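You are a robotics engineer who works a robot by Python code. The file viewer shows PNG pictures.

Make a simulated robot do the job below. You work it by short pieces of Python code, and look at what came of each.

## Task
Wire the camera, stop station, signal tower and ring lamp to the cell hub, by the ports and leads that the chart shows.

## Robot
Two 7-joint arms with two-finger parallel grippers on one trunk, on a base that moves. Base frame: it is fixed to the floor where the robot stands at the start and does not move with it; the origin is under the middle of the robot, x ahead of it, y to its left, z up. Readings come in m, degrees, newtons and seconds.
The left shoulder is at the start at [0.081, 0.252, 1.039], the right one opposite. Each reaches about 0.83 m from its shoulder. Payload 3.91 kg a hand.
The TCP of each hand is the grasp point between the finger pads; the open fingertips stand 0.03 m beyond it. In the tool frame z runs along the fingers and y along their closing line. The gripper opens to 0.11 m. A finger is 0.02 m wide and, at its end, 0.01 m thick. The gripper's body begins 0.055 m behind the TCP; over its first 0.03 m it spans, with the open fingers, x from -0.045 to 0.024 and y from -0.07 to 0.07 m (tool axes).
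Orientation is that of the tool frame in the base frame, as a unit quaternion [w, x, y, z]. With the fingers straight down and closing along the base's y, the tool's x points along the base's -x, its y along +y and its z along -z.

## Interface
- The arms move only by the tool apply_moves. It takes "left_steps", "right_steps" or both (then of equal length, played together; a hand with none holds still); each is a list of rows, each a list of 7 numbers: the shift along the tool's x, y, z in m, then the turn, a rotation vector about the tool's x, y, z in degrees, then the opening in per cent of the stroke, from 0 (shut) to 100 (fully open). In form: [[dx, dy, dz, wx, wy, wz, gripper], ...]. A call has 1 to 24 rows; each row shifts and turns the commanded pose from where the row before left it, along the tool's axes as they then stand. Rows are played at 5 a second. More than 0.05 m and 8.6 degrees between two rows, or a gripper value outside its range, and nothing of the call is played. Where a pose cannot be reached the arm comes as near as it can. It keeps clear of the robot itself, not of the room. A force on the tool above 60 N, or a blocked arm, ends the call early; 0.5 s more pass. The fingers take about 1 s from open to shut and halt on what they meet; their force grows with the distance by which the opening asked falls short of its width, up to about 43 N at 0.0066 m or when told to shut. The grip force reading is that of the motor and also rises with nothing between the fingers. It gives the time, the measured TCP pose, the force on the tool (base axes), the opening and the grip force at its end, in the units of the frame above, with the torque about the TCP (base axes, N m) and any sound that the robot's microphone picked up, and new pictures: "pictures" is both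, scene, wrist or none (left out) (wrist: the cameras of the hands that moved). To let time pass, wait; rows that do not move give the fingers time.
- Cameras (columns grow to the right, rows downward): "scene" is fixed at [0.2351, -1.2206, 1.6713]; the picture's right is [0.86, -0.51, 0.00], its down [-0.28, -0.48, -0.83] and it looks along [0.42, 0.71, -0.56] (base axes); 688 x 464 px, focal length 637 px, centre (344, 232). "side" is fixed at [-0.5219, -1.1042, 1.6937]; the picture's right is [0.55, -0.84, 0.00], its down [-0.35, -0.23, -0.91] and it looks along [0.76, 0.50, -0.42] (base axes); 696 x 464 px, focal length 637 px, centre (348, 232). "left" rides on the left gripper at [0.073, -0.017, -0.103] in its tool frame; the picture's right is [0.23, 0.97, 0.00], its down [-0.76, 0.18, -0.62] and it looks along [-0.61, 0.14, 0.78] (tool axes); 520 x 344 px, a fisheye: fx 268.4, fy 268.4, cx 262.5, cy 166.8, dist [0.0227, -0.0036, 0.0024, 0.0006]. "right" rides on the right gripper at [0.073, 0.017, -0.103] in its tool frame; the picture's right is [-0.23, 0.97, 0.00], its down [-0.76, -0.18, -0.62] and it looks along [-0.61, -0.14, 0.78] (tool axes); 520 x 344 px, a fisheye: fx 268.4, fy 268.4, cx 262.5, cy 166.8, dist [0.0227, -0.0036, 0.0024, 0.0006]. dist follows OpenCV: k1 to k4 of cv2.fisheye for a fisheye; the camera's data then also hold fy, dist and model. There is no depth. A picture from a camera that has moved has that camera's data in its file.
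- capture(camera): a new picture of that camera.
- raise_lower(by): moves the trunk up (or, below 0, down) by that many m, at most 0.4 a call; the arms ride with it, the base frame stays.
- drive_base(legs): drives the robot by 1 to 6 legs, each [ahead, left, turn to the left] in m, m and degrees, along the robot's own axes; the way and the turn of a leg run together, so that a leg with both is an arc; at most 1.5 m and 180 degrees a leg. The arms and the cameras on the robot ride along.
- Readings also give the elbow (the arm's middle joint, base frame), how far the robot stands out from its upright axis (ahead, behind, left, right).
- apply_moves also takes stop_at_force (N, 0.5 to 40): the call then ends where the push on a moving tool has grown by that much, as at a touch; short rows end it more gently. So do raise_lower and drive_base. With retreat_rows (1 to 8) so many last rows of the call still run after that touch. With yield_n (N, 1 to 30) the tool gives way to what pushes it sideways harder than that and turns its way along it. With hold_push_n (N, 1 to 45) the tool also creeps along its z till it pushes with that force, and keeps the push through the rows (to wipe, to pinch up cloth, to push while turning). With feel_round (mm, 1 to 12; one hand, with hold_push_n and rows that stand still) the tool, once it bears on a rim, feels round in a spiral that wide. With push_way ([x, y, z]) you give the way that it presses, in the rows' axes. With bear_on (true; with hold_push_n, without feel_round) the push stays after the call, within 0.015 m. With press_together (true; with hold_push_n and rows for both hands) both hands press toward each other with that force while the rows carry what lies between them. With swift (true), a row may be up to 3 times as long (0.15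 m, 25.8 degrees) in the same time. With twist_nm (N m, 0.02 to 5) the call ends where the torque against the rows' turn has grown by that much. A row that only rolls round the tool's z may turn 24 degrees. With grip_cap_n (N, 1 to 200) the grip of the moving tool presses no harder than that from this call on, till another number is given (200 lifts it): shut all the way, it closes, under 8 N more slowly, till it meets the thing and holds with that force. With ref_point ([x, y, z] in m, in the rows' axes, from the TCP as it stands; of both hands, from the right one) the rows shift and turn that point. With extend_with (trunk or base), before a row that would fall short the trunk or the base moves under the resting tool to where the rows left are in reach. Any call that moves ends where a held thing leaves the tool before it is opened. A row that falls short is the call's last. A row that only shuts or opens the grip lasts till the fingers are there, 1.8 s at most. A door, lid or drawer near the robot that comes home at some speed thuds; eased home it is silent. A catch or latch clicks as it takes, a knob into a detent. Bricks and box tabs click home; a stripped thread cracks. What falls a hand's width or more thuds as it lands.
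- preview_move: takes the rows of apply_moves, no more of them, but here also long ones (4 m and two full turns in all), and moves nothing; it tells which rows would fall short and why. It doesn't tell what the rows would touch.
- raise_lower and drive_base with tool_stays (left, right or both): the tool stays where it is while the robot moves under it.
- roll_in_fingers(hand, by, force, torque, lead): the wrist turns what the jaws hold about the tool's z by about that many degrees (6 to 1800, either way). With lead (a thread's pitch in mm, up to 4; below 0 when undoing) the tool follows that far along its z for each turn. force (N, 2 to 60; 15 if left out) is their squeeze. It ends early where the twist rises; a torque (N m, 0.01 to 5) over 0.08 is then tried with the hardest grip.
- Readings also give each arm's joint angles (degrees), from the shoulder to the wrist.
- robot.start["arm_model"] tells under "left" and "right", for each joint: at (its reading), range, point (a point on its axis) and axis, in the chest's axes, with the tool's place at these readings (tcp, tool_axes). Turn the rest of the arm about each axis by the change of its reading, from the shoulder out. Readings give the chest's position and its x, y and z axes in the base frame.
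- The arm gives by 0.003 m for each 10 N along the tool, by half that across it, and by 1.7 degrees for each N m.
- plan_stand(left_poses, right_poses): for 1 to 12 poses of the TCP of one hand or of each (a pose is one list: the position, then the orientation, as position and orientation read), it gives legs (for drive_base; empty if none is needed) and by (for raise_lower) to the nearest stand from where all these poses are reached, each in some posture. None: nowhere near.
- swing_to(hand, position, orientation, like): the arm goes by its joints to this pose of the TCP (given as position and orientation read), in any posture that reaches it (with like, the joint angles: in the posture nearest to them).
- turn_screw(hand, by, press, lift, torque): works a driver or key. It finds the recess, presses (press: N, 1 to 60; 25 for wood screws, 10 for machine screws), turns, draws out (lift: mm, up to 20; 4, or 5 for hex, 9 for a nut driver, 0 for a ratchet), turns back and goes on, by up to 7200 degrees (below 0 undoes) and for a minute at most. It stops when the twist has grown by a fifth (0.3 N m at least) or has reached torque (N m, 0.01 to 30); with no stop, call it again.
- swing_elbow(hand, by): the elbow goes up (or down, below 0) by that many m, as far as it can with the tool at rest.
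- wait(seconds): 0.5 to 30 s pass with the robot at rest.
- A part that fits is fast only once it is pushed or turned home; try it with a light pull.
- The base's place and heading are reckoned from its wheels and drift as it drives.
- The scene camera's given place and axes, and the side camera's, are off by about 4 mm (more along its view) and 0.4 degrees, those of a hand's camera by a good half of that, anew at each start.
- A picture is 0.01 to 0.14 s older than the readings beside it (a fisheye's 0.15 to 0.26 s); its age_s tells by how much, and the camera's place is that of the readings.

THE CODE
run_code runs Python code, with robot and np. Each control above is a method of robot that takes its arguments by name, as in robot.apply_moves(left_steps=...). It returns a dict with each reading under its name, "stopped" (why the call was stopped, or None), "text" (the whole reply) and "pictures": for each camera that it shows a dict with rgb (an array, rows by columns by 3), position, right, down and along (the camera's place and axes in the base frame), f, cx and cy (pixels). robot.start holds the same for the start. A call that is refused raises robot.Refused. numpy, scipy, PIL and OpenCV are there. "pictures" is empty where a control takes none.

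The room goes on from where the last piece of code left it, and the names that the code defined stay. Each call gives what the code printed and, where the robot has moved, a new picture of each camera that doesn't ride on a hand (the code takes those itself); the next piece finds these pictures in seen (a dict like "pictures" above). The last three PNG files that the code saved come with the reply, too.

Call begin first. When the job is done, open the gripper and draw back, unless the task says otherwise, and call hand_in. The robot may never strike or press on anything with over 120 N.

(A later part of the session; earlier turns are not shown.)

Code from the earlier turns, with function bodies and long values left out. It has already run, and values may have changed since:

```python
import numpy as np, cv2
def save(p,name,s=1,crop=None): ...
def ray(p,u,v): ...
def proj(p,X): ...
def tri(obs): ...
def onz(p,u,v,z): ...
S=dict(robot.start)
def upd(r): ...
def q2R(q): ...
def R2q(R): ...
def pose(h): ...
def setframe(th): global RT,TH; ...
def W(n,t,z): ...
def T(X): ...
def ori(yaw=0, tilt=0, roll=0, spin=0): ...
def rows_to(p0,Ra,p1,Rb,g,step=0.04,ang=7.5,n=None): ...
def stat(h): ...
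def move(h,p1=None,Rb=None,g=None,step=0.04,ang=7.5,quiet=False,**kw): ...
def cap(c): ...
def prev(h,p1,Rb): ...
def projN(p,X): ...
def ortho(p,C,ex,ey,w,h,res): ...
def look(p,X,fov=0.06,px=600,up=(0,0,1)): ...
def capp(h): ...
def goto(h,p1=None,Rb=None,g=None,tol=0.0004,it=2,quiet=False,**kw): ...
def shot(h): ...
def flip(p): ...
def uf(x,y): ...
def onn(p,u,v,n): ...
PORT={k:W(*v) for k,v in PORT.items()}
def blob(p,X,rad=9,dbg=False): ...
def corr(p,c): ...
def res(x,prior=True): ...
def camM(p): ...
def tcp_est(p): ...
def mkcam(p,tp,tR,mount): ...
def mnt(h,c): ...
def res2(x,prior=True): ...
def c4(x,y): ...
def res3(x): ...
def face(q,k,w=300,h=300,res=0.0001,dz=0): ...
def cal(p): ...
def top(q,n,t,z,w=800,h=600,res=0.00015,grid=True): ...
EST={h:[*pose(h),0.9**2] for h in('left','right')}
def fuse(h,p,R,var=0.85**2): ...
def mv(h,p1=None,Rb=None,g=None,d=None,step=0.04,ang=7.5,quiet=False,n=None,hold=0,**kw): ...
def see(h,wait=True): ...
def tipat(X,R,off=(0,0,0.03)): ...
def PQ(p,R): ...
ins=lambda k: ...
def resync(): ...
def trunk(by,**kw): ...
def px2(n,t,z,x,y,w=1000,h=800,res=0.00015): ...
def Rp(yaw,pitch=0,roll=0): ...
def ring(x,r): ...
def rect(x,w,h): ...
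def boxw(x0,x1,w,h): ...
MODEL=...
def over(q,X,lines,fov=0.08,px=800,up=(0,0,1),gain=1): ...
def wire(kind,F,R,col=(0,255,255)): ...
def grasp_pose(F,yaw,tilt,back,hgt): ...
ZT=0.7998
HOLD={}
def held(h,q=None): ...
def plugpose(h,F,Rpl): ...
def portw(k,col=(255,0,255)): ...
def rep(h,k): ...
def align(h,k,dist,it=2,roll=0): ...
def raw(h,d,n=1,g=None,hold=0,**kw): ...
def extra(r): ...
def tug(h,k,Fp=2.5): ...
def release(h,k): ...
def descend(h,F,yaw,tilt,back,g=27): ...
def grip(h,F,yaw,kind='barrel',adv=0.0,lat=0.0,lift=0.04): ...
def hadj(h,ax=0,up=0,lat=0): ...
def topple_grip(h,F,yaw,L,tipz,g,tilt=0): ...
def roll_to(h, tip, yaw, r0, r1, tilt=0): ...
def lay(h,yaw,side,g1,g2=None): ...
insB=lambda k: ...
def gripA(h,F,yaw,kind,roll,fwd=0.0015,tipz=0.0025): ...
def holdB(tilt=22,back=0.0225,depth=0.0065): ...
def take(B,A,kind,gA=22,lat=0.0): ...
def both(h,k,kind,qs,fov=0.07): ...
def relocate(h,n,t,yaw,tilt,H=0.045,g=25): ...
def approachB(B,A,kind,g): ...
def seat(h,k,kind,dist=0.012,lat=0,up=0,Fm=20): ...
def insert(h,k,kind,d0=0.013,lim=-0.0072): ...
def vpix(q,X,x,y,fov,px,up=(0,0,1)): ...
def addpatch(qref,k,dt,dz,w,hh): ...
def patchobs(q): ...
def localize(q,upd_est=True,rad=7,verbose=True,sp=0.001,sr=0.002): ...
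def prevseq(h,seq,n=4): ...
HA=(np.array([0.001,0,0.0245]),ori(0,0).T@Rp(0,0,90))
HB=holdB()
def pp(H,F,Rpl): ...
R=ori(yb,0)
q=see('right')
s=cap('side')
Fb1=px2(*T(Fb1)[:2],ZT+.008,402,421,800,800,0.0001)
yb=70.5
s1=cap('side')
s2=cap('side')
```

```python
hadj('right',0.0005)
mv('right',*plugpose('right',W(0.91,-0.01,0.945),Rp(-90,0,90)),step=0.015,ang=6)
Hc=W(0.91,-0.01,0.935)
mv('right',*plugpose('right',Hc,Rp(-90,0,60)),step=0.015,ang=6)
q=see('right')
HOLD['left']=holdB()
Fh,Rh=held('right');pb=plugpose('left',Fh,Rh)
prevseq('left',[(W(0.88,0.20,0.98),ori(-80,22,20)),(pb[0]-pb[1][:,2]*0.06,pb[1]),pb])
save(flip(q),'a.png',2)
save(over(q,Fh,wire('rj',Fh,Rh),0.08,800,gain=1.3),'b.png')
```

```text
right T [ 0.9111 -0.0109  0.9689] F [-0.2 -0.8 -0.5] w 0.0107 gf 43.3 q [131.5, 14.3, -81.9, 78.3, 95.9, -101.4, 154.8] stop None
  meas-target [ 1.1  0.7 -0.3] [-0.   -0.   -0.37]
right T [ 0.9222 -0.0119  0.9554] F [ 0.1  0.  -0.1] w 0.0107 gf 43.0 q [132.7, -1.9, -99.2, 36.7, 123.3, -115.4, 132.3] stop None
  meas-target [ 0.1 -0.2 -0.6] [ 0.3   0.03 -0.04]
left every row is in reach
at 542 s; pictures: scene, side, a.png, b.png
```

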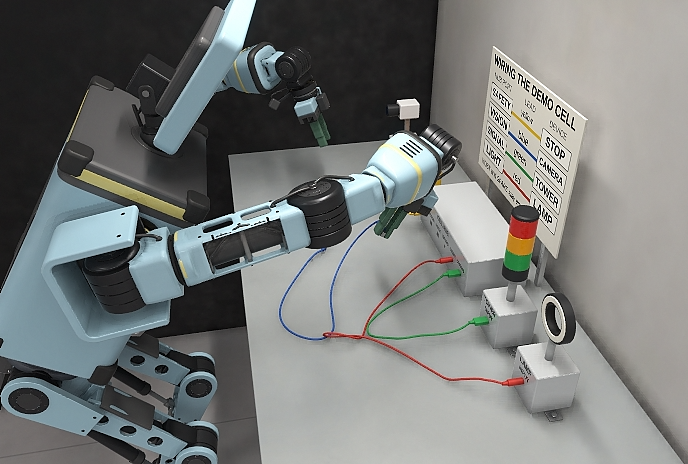

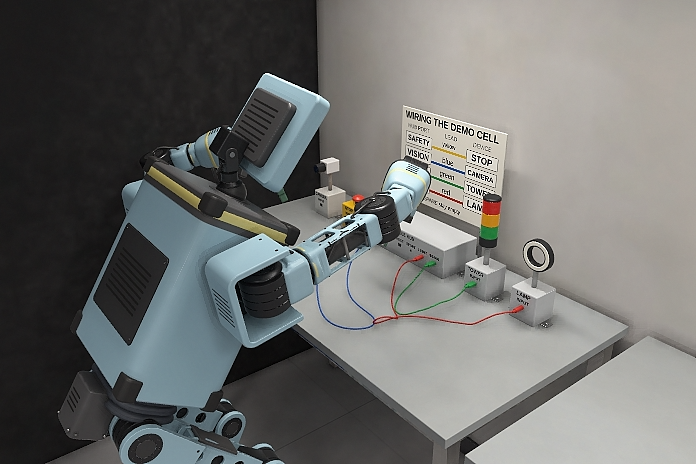

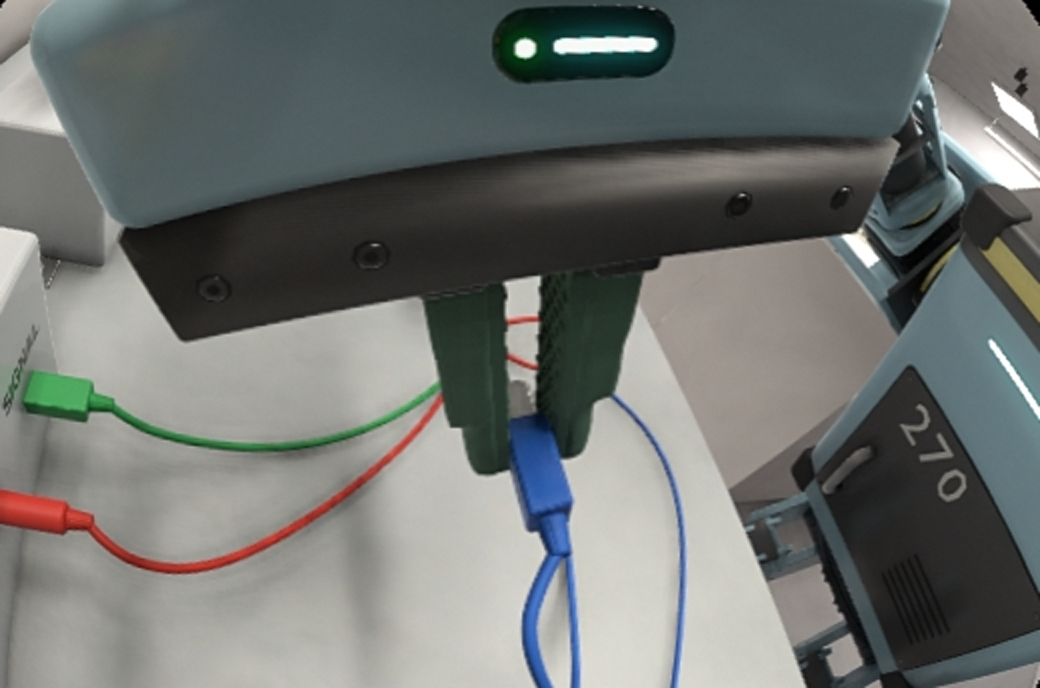

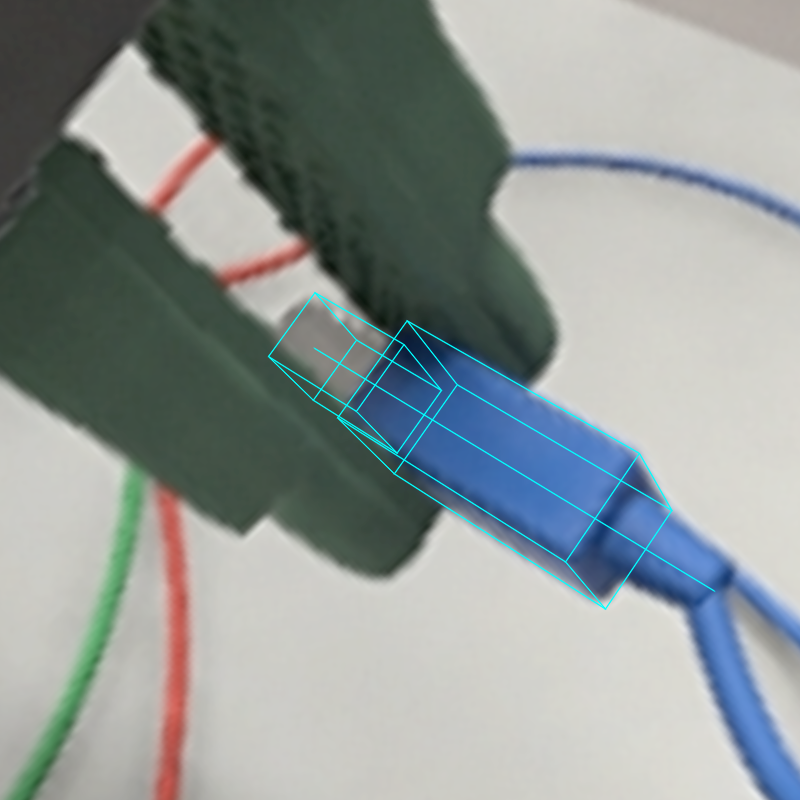

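```python
mv('left',W(0.88,0.20,0.98),ori(-80,22,20),g=28,step=0.025);print(T(S['left_elbow']))
r=mv('left',pb[0]-pb[1][:,2]*0.06,pb[1],step=0.02,ang=6,stop_at_force=6);print(T(S['left_elbow']))
see('left');see('right',False)
Fh,Rh=held('right');pb=plugpose('left',Fh,Rh)
r=mv('left',pb[0]-pb[1][:,2]*0.03,pb[1],step=0.01,stop_at_force=3);print(T(S['left_elbow']))
qa=see('right');qb=see('left',False)
save(np.hstack([over(x,held('right')[0]-Rh[:,0]*0.012,wire('rj',*held('right')),0.08,800,gain=1.3,up=Rh[:,2] if x is qb else (0,0,1)) for x in(qa,qb)]),'b.png')
```

```text
left T [0.8807 0.1982 0.9829] F [ 0.8  0.6 -0.7] w 0.0308 gf 0.1 q [125.6, 49.3, -74.7, 116.2, 85.2, -79.0, -15.5] stop None
  meas-target [ 0.7 -1.8  2.9] [ 0.19  0.07 -0.15]
[0.6768 0.5241 1.0663]
left T [0.8432 0.0438 0.9751] F [-0.1 -0.1  0.3] w 0.0308 gf 0.0 q [122.8, 28.0, -86.1, 132.7, 30.6, -83.1, 5.2] stop None
  meas-target [-0.2 -0.   1.4] [-0.14  0.18  0.21]
[0.7448 0.4191 1.0473]
left T [0.8689 0.0339 0.9588] F [-0.5 -0.6  1. ] w 0.0308 gf 0.0 q [120.7, 26.7, -88.3, 127.4, 27.4, -78.8, 4.3] stop None
  meas-target [ 1.5  1.1 -1. ] [-0.17  0.18  0.23]
[0.7472 0.4108 1.0352]
at 554 s; pictures: scene, side, b.png
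```

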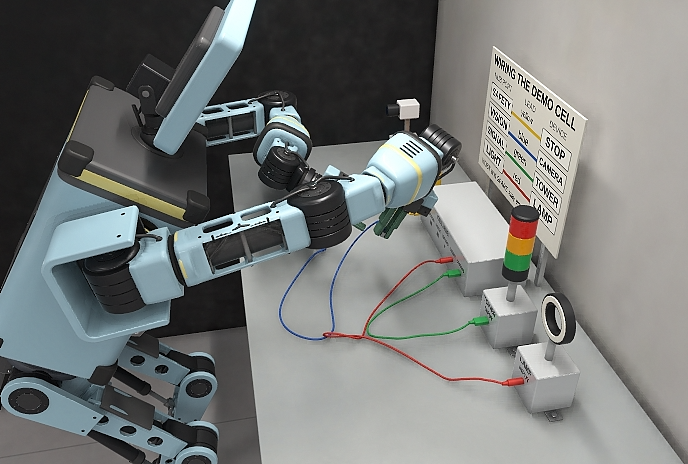

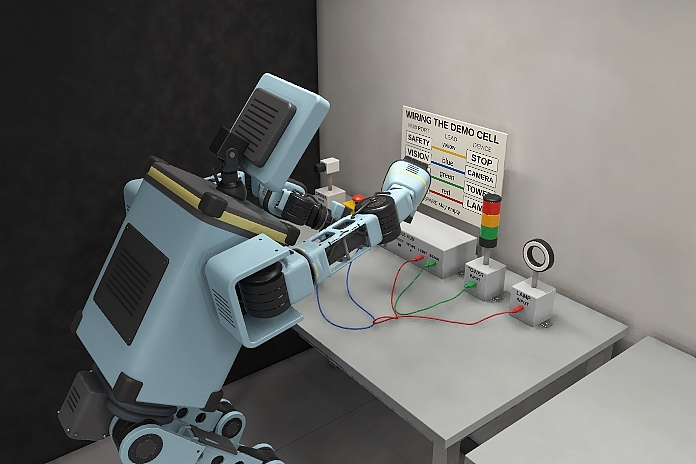

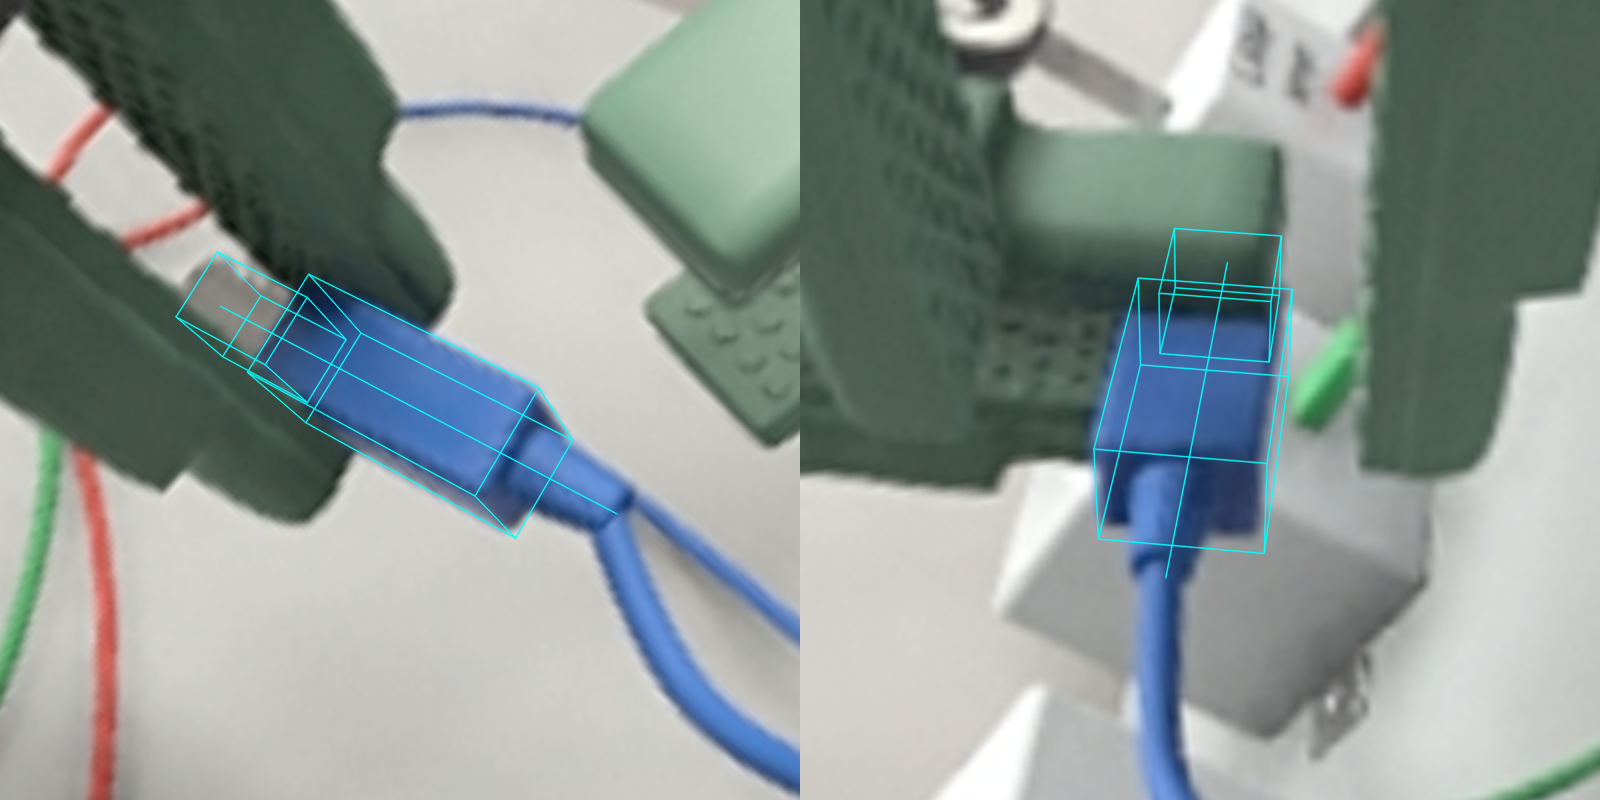

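```python
hadj('right',0,0.001,0.0008)
Fh,Rh=held('right');pB,RB=plugpose('left',Fh,Rh)
r=mv('left',pB,RB,step=0.004,stop_at_force=3)
qb=see('left');qa=see('right',False)
save(np.hstack([over(x,held('right')[0]-Rh[:,0]*0.012,wire('rj',*held('right')),0.08,800,gain=1.3,up=Rh[:,2] if x is qb else (0,0,1)) for x in(qa,qb)]),'a.png')
RA=EST['right'][1];prev('right',EST['right'][0]-RA[:,2]*0.032+Rh[:,0]*0.010,RA)
```

```text
left T [0.892  0.0217 0.946 ] F [ 0.4 -0.2 -0.9] w 0.0308 gf 0.1 q [119.4, 24.7, -89.3, 121.8, 26.0, -75.6, 2.7] stop None
  meas-target [ 1.1  0.  -1. ] [ 0.52 -0.23  0.18]
right hand would fall short: row 6 (row 6: joint 6 at its end (1 is at the shoulder); short by 0.006 m and 0.0 degrees; the last pose is in reach with the trunk moved by 0.05 m; with extend_with the robot looks for a place from which the rows are in reach)
at 556 s; pictures: scene, side, a.png
```

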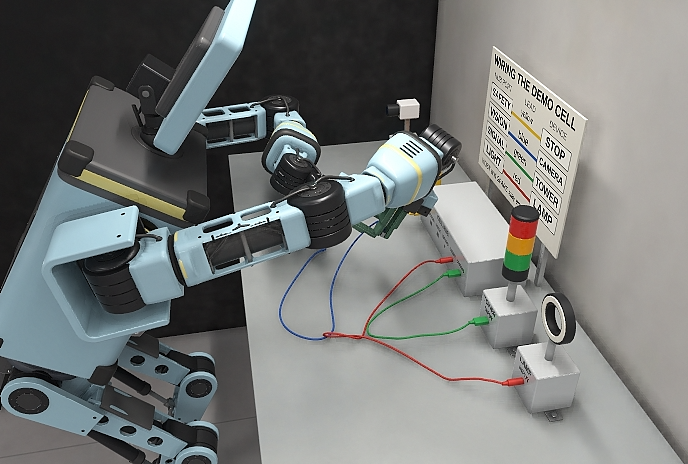

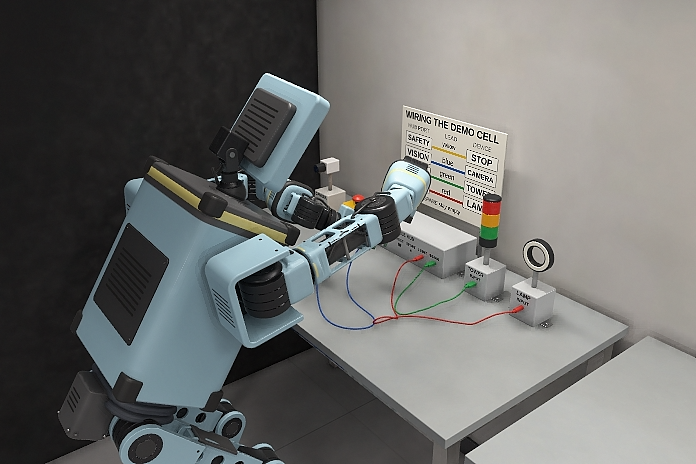

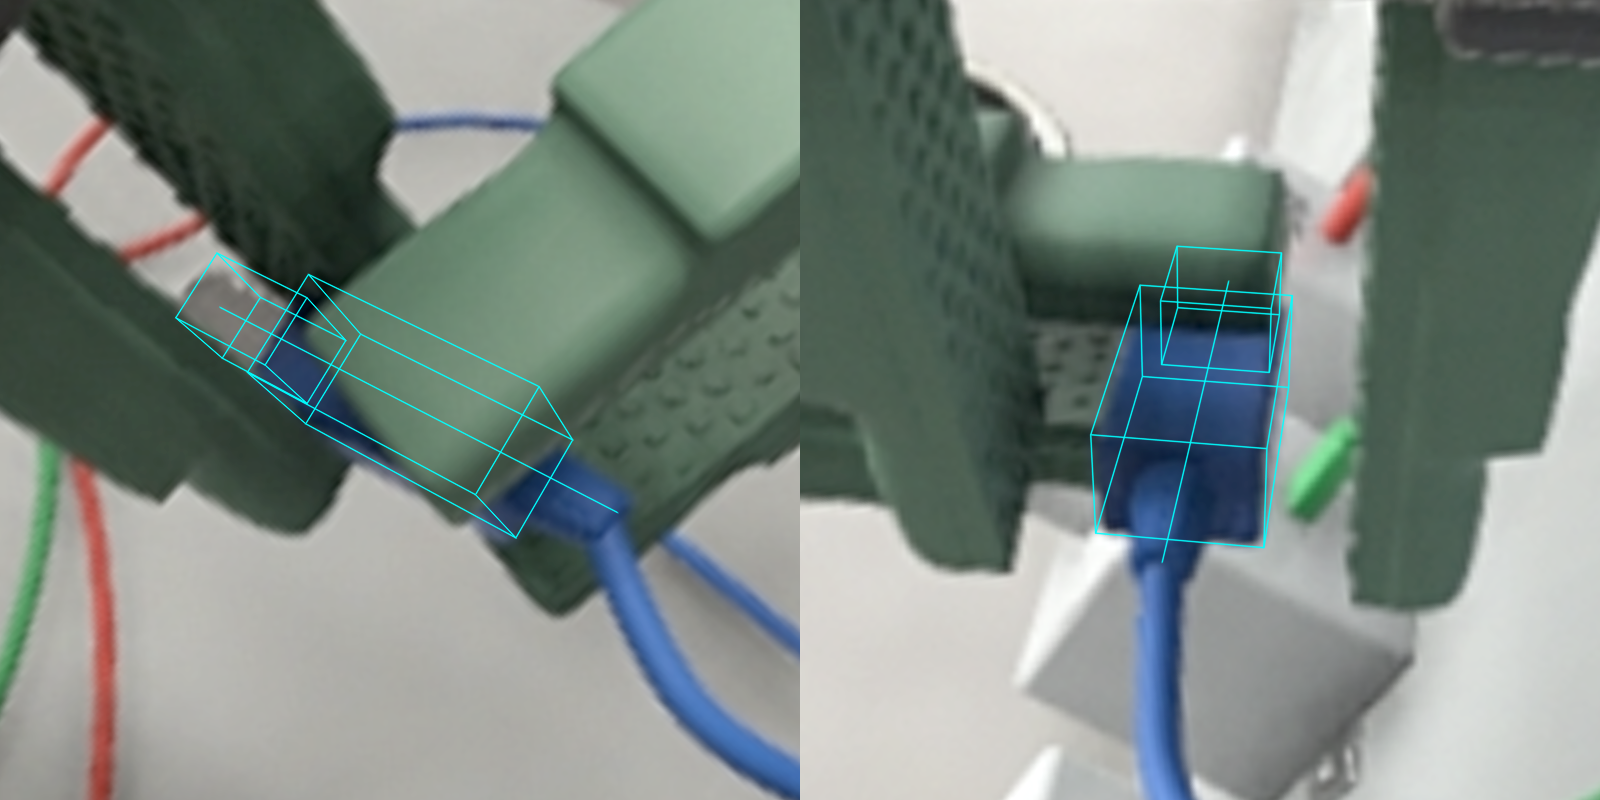

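```python
def take2(B,A,kind):
    mv(B,g=0,hold=6);stat(A)
    mv(A,g=26,hold=4,quiet=True);stat(B)
    Fh,Rh=held(B)
    mv(A,EST[A][0]+Rh[:,0]*0.035,step=0.007,stop_at_force=4)
    qb=see(B)
    save(over(qb,held(B)[0]-Rh[:,0]*0.012,wire(kind,*held(B)),0.07,800,gain=1.3,up=Rh[:,2]),'b.png')
take2('left','right','rj')
mv('right',W(0.92,-0.16,0.97),ori(-50,0,-10),g=60)
mv('right',W(0.90,-0.2,0.97),ori(10,20),g=100)
```

```text
left T [0.8921 0.0218 0.9461] F [0.6 0.4 0.7] w 0.0147 gf 43.3 q [119.4, 24.8, -89.3, 121.8, 25.9, -75.6, 2.7] stop None
  meas-target [ 0.9 -0.3 -0.3] [ 0.21 -0.15  0.11]
right T [ 0.9215 -0.0114  0.9552] F [-0.4  0.5 -0.7] w 0.0107 gf 42.7 q [132.7, -1.7, -99.1, 37.2, 123.3, -115.3, 132.5] stop None
left T [0.892  0.0217 0.946 ] F [ 0.  -0.1 -0.9] w 0.0147 gf 43.3 q [119.4, 24.7, -89.3, 121.8, 26.0, -75.6, 2.7] stop None
right T [ 0.9223 -0.0472  0.9553] F [ 0.3 -0.1  0.7] w 0.0284 gf 0.0 q [132.9, 4.6, -98.4, 43.9, 122.4, -114.9, 132.8] stop None
  meas-target [ 0.1 -1.1 -0.1] [0.11 0.03 0.03]
right T [ 0.9214 -0.1602  0.969 ] F [-0.1 -0.1 -0.4] w 0.0658 gf 0.1 q [142.8, 28.4, -100.8, 78.5, 108.0, -101.7, 98.2] stop None
  meas-target [ 1.4 -0.2 -1. ] [-0.11 -0.54 -0.04]
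right T [ 0.9001 -0.2006  0.9701] F [ 0.3  0.2 -0.4] w 0.1099 gf 0.0 q [143.6, 50.7, -97.2, 109.2, 89.9, -80.6, 48.4] stop None
  meas-target [ 0.1 -0.6  0.1] [-0.12  0.03 -0.22]
at 565 s; pictures: scene, side, b.png
```

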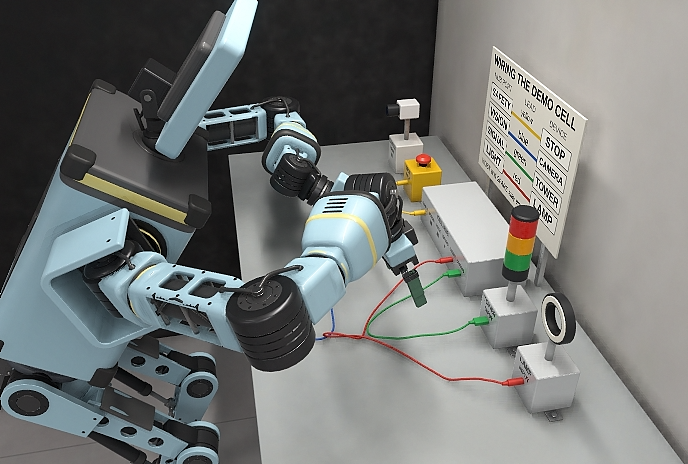

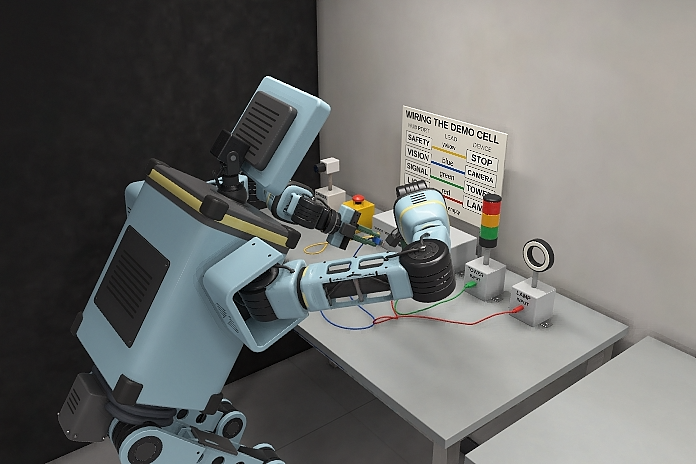

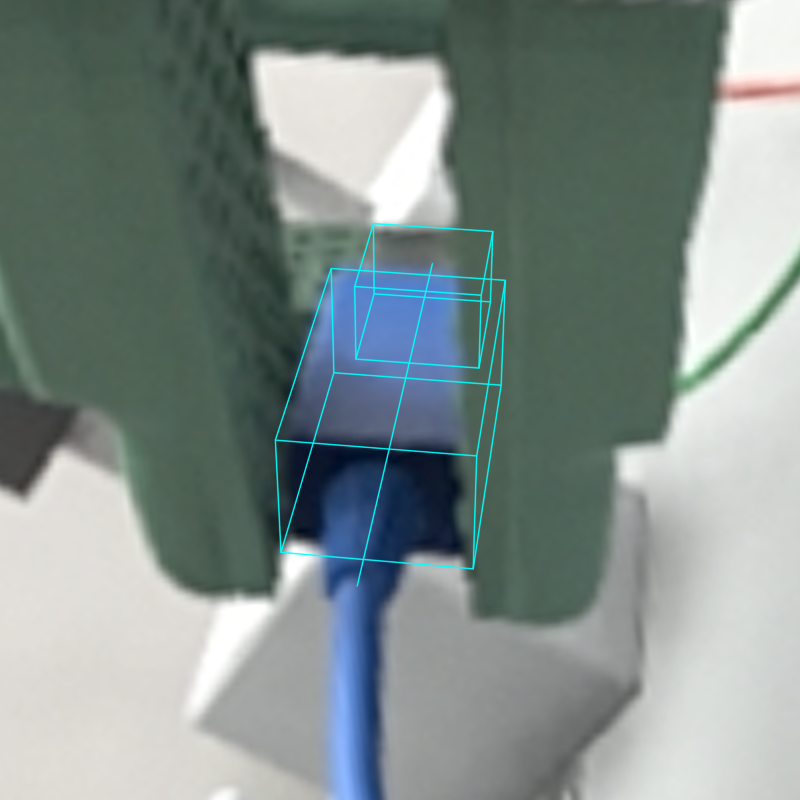

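```python
mv('left',*plugpose('left',W(0.94,0.08,0.92),Rp(-45,0,25)),step=0.015,ang=6)
mv('left',*plugpose('left',W(1.0,0.138,0.875),Rp(0)),step=0.015,ang=6)
R=ori(75,40)
mv('right',W(0.95,-0.06,0.93),ori(60,35),quiet=True)
mv('right',W(0.97,0.02,0.90),R)
ql=localize(see('left'));qr=localize(see('right',False));rep('left','VISION')
both('left','VISION','rj',(qr,ql))
```

```text
left T [0.9125 0.0948 0.9399] F [-0.3  0.1 -0.8] w 0.0147 gf 43.0 q [117.5, 21.9, -73.3, 107.5, 55.6, -101.1, 27.5] stop None
  meas-target [ 1.1 -0.8  0.2] [-0.07 -0.   -0.02]
left T [0.9698 0.1367 0.8949] F [ 0.1 -1.6  0.7] w 0.0147 gf 43.0 q [107.8, 21.6, -63.3, 91.5, 55.3, -100.0, 59.4] stop None
  meas-target [ 1.1 -1.3 -1.9] [-0.17  0.3   0.2 ]
right T [0.9703 0.0214 0.8985] F [ 0.6 -0.3 -1.2] w 0.1099 gf 0.0 q [118.7, 25.4, -83.9, 81.5, 101.0, -56.4, -24.2] stop None
  meas-target [ 0.3  1.4 -1.5] [0.18 0.23 0.08]
loc left ['HOST', 'SPARE'] d [ 0.27 -0.63 -0.56] [-0.02  0.01  0.01] res 0.08
loc right ['VISION', 'HOST', 'SPARE'] d [ 0.38 -0.18 -0.71] [ 0.03  0.01 -0.06] res 0.06
plug-port mm [-72.39  -0.87  32.46] ypr [ 0.05  0.05 -0.08]
at 574 s; pictures: scene, side, b.png
```

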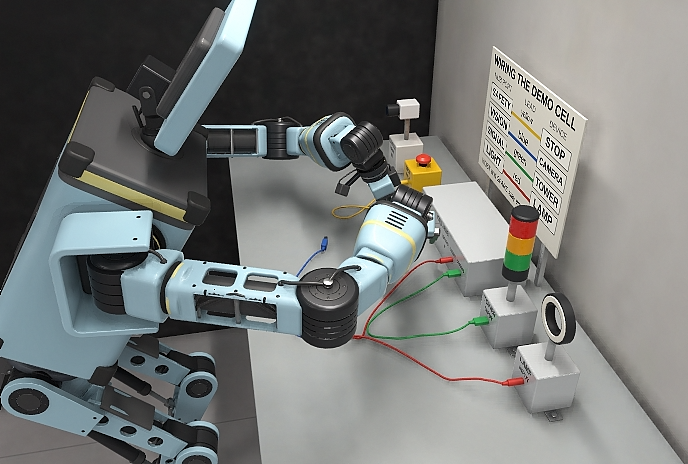

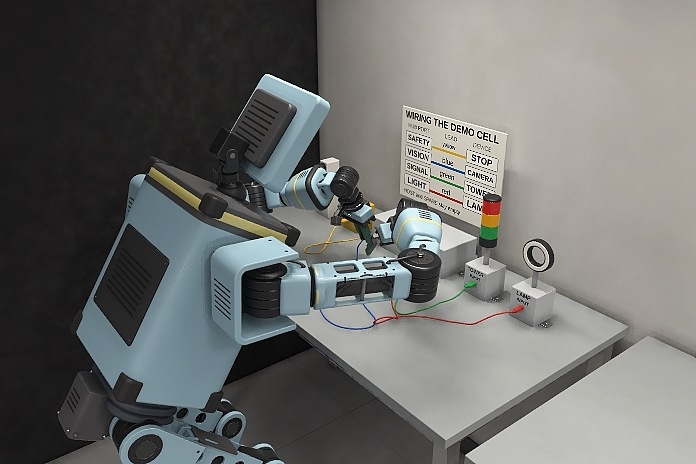

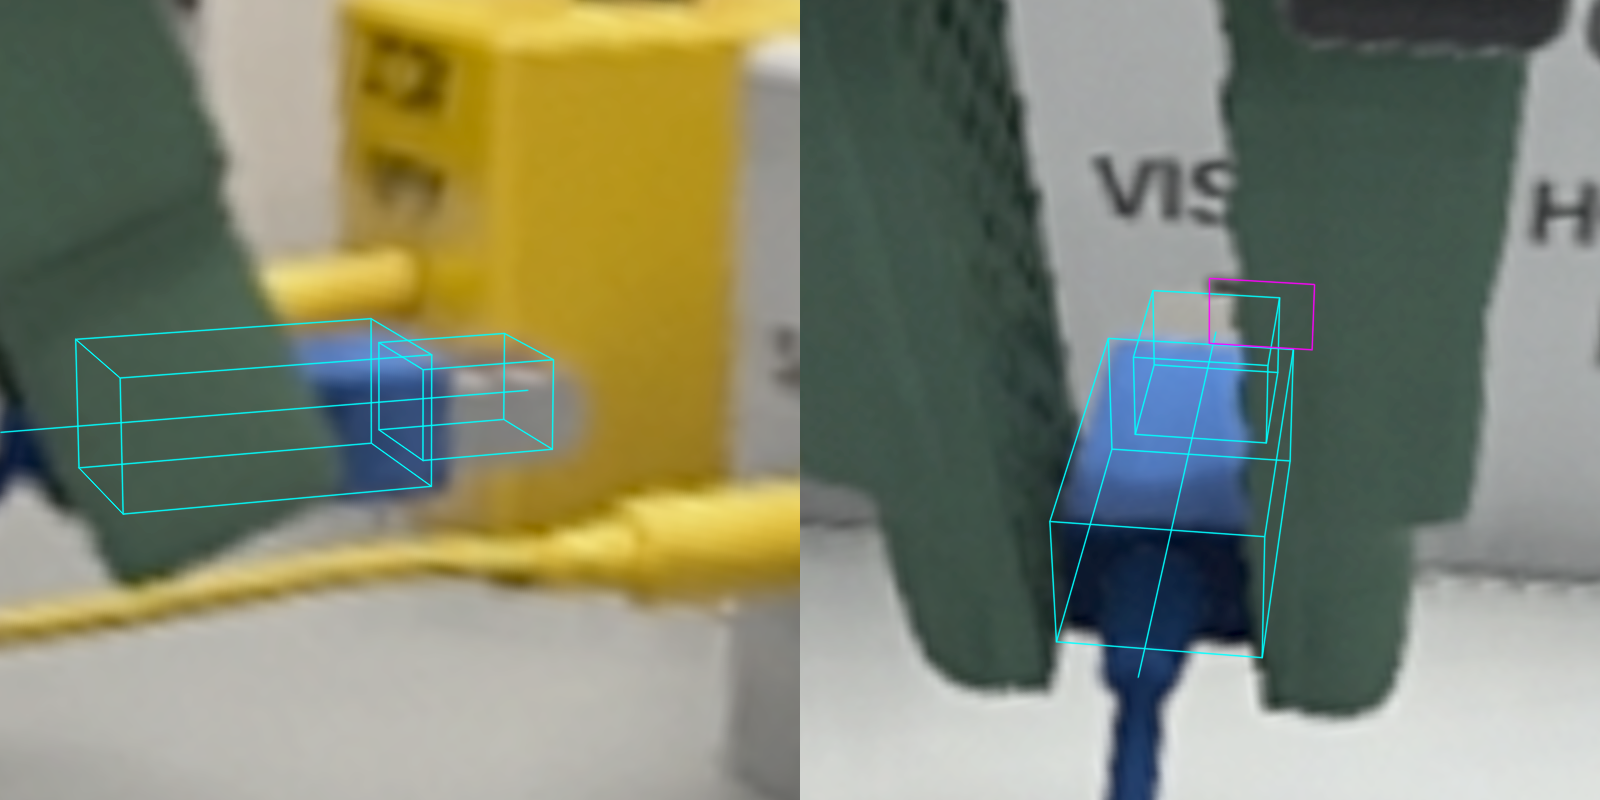

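```python
MODEL['rj']=boxw(0,-.0265,.0155,.0115)+boxw(0,.0135,.0117,.008)+[[np.array([.0135,0,0]),np.array([-.0365,0,0])]]
hadj('left',0.0016,-0.001)
mv('left',*plugpose('left',PORT['VISION']+W(-0.03,0,0),Rp(0)),step=0.01)
localize(see('left'))
ql=align('left','VISION',0.018,3)
mv('right',W(0.975,0.03,0.885),ori(70,35),quiet=True)
qr=localize(see('right'));ql=localize(see('left',False));rep('left','VISION')
both('left','VISION','rj',(qr,ql))
```

```text
left T [1.0093 0.1387 0.8657] F [-0.6 -0.6 -0.1] w 0.0147 gf 43.2 q [106.4, 18.8, -64.8, 80.5, 52.4, -93.1, 53.2] stop None
  meas-target [-0.7  1.1  1.7] [-0.16  0.18  0.09]
loc left ['STOP_txt', 'HOST', 'SPARE'] d [-0.01  0.17  0.61] [-0.08 -0.01  0.05] res 0.04
loc left ['STOP_txt', 'HOST', 'SPARE'] d [-0.05  0.1   0.63] [ 0.15  0.02 -0.08] res 0.06
plug-port mm [-18.01   0.12   0.72] ypr [-0.12 -0.01  0.17]
loc left ['STOP_txt', 'HOST', 'SPARE'] d [ 0.02  0.14 -0.29] [ 0.15  0.03 -0.08] res 0.04
plug-port mm [-18.04   0.32  -0.39] ypr [-0.11  0.01  0.17]
loc left ['STOP_txt', 'HOST', 'SPARE'] d [-0.25 -0.14  0.36] [-0.1  -0.01  0.1 ] res 0.04
plug-port mm [-18.18  -0.15   0.32] ypr [ 0.13 -0.02 -0.15]
loc right ['HOST'] d [ 0.29 -0.33 -0.07] [-0.   -0.   -0.01] res 0.01
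loc left ['STOP_txt', 'HOST', 'SPARE'] d [0.05 0.19 0.08] [-0.02 -0.    0.03] res 0.03
plug-port mm [-18.14   0.03   0.36] ypr [ 0.15 -0.03 -0.16]
at 580 s; pictures: scene, side, b.png
```

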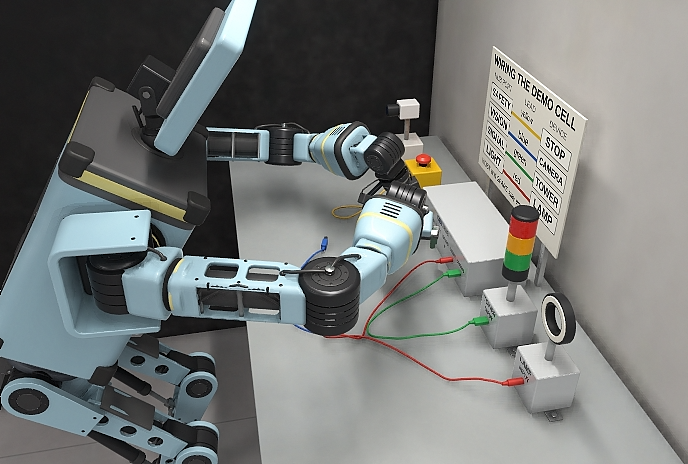

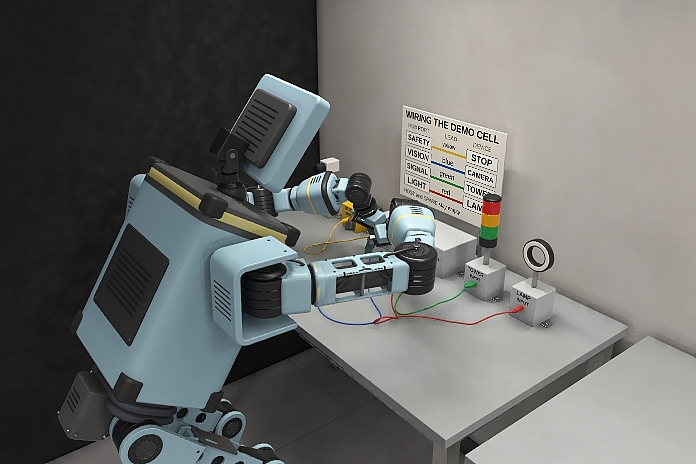

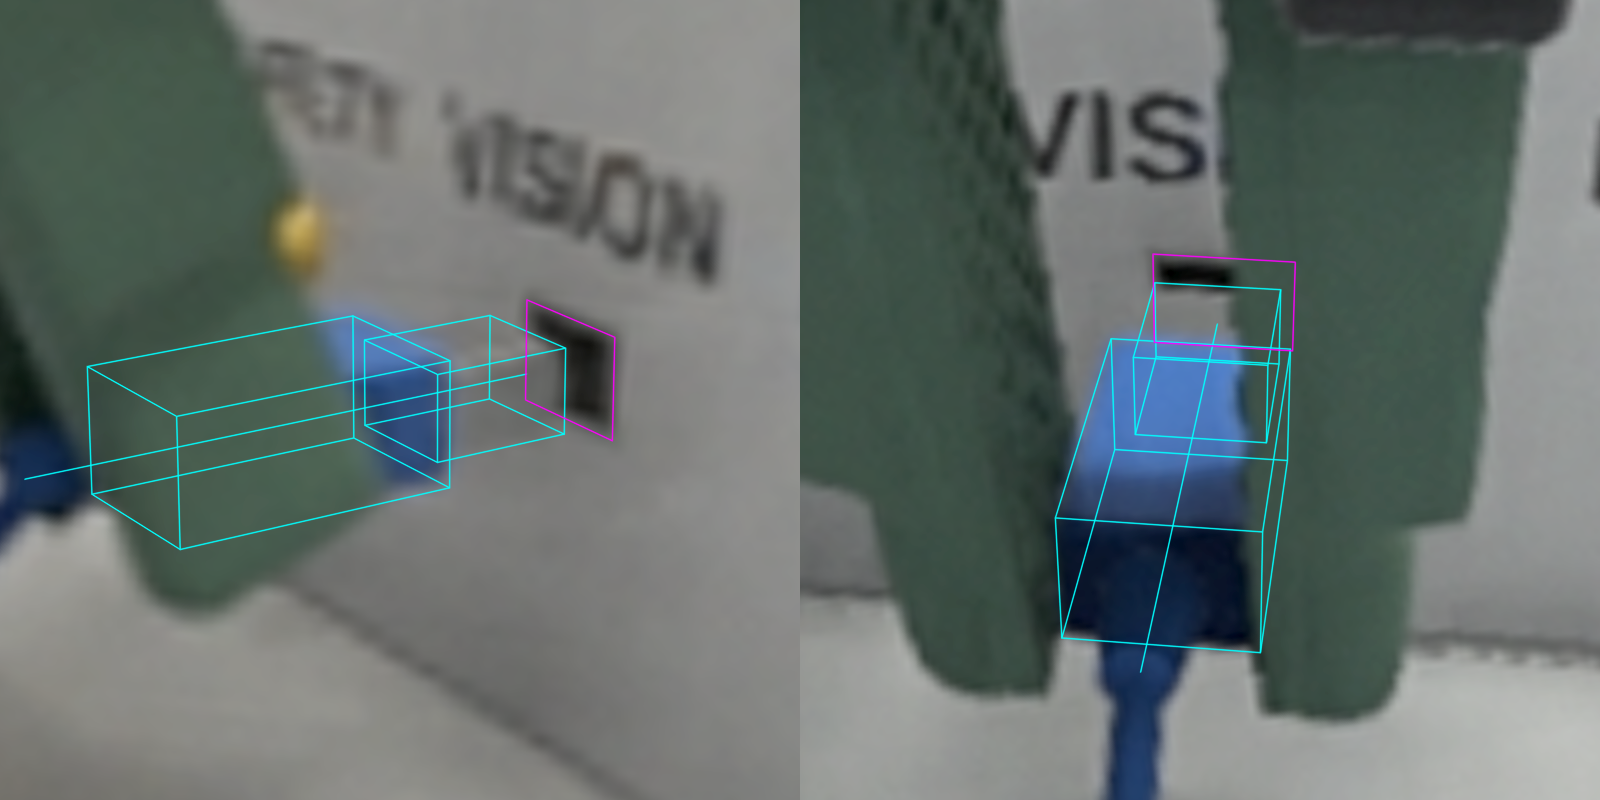

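```python
hadj('left',-0.0003,0.0004)
mv('left',d=(0.002,0,-0.0005),quiet=True)
r=mv('left',d=(0.018,0,0),step=0.001,stop_at_force=8,quiet=True)
ql=localize(see('left'));qr=localize(see('right',False));rep('left','VISION');stat('left')
both('left','VISION','rj',(qr,ql))
```

```text
>> ["stopped in row 15 (left hand): the force on the tool changed by as much as was asked; the commanded pose now lies on the row's line, as far along as the tool got"]
loc left ['STOP_txt', 'HOST', 'SPARE'] d [0.23 0.26 0.06] [-0.08 -0.01  0.06] res 0.02
loc right ['HOST'] d [ 0.1  -0.14 -0.08] [-0.  0. -0.] res 0.0
plug-port mm [-5.31  0.15 -0.1 ] ypr [ 0.13  0.13 -0.2 ]
left T [1.034  0.1376 0.8644] F [ 0.8 -0.2  0.1] w 0.0147 gf 42.5 q [107.4, 16.1, -64.5, 72.9, 51.8, -90.4, 49.2] stop None
at 585 s; pictures: scene, side, b.png
```

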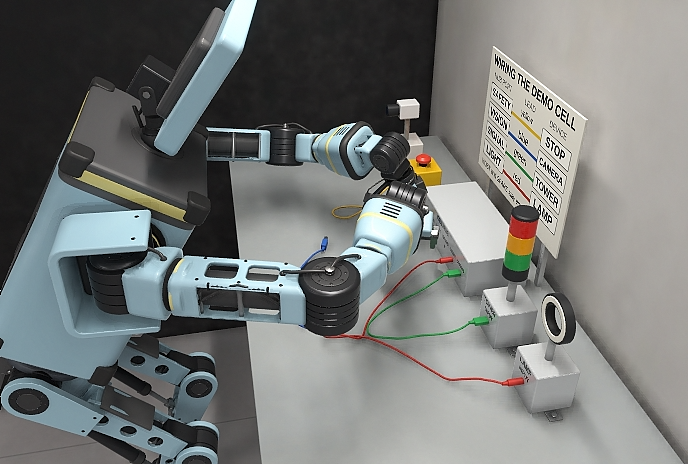

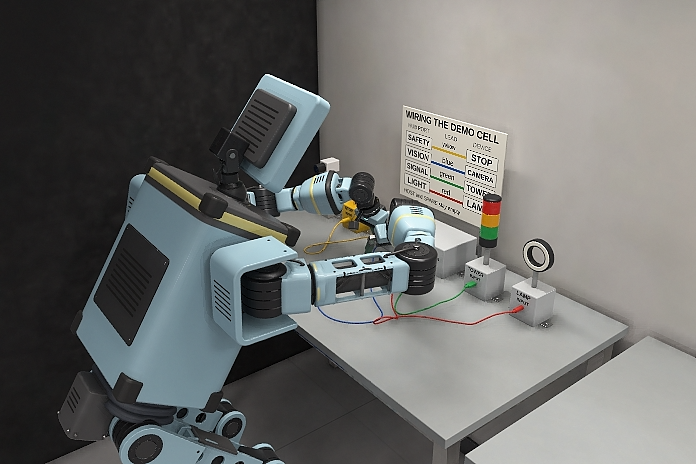

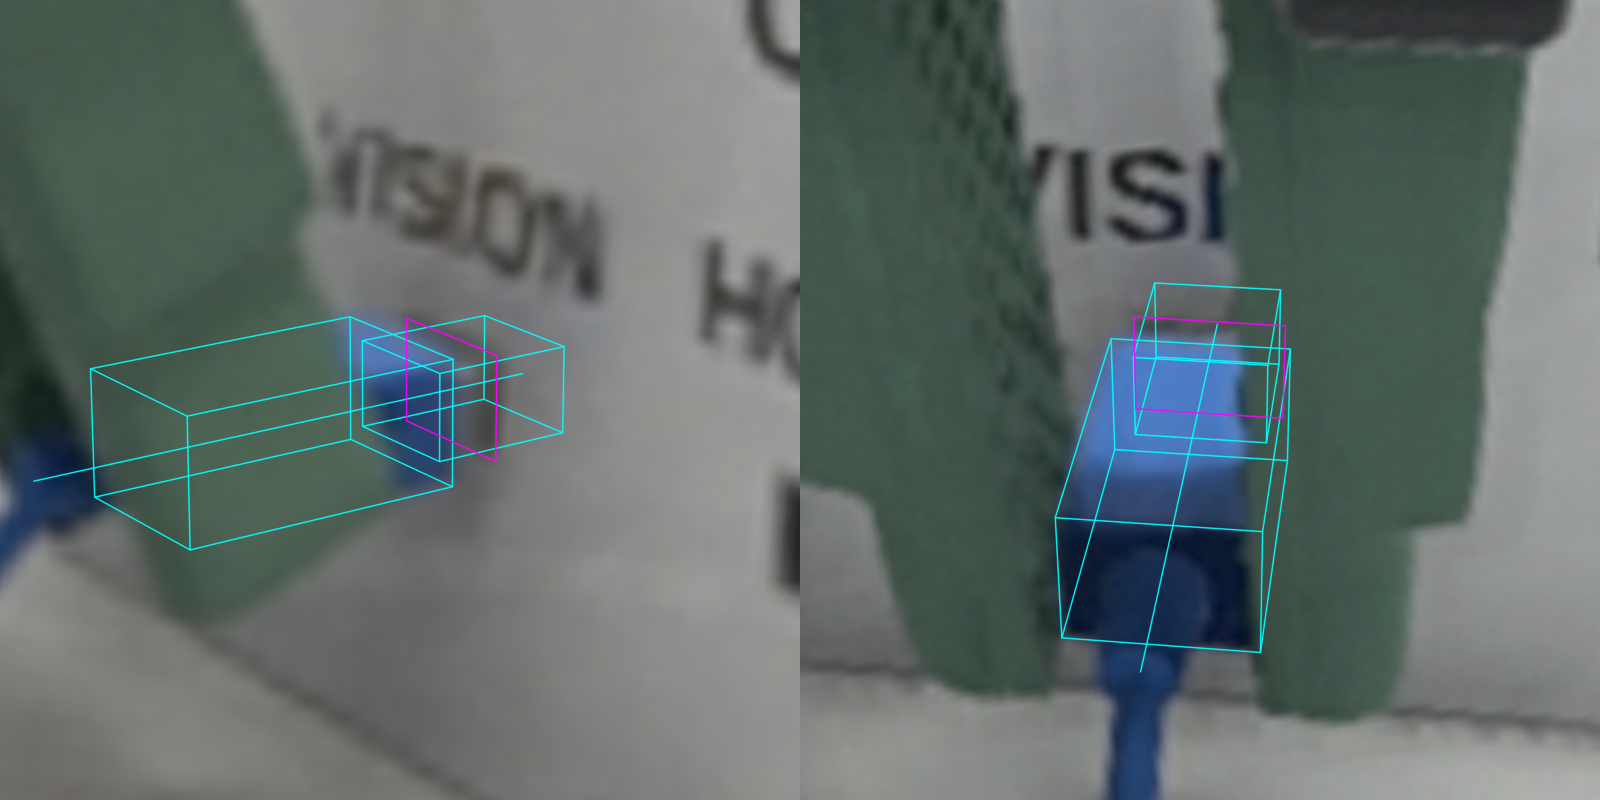

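```python
ok=seat('left','VISION','rj',0.012)
if ok: tug('left','VISION',1.5)
qr=localize(see('right'));ql=localize(see('left',False))
both('left','VISION','rj',(qr,ql))
```

```text
>> ['heard: snap']
left T [1.0399 0.1372 0.8644] F [-17.4   0.8  -0.1] w 0.0147 gf 43.1 q [108.0, 14.8, -64.3, 69.6, 52.2, -90.1, 47.4] stop None
  meas-target [-7.2 -0.6  0.8] [ 0.31  0.51 -0.12]
loc left ['HOST', 'SPARE'] d [0.69 0.17 0.26] [ 0.01 -0.    0.  ] res 0.03
plug-port mm [-0.08 -0.34 -0.13] ypr [ 0.05  0.72 -0.09]
left T [1.04   0.1372 0.8645] F [-17.3   0.8  -0.1] w 0.0147 gf 42.9 q [108.0, 14.8, -64.3, 69.6, 52.3, -90.2, 47.4] stop None
left T [1.0399 0.1372 0.8643] F [-10.9   0.3   0.5] w 0.0147 []
left T [1.0398 0.1373 0.8641] F [-2.6  0.9  0. ] w 0.0147 []
left T [1.0396 0.1373 0.8639] F [-0.4  0.1  0.3] w 0.0147 []
left T [1.0396 0.1373 0.8639] F [-0.2  0.9  0.3] w 0.0147 []
left T [1.0396 0.1372 0.8639] F [ 3.6  0.1 -0.2] w 0.0147 []
loc left ['STOP_txt', 'HOST', 'SPARE'] d [ 0.98 -0.04 -0.21] [-0.01 -0.01  0.11] res 0.08
plug-port mm [-0.37 -0.26 -0.05] ypr [ 0.18 -0.18 -0.16]
loc right ['HOST'] d [ 0.06 -0.11 -0.1 ] [-0.  0. -0.] res 0.0
loc left ['STOP_txt', 'HOST', 'SPARE'] d [ 0.2  -0.09 -0.05] [ 0.02 -0.    0.04] res 0.04
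at 594 s; pictures: scene, side, a.png, b.png
```

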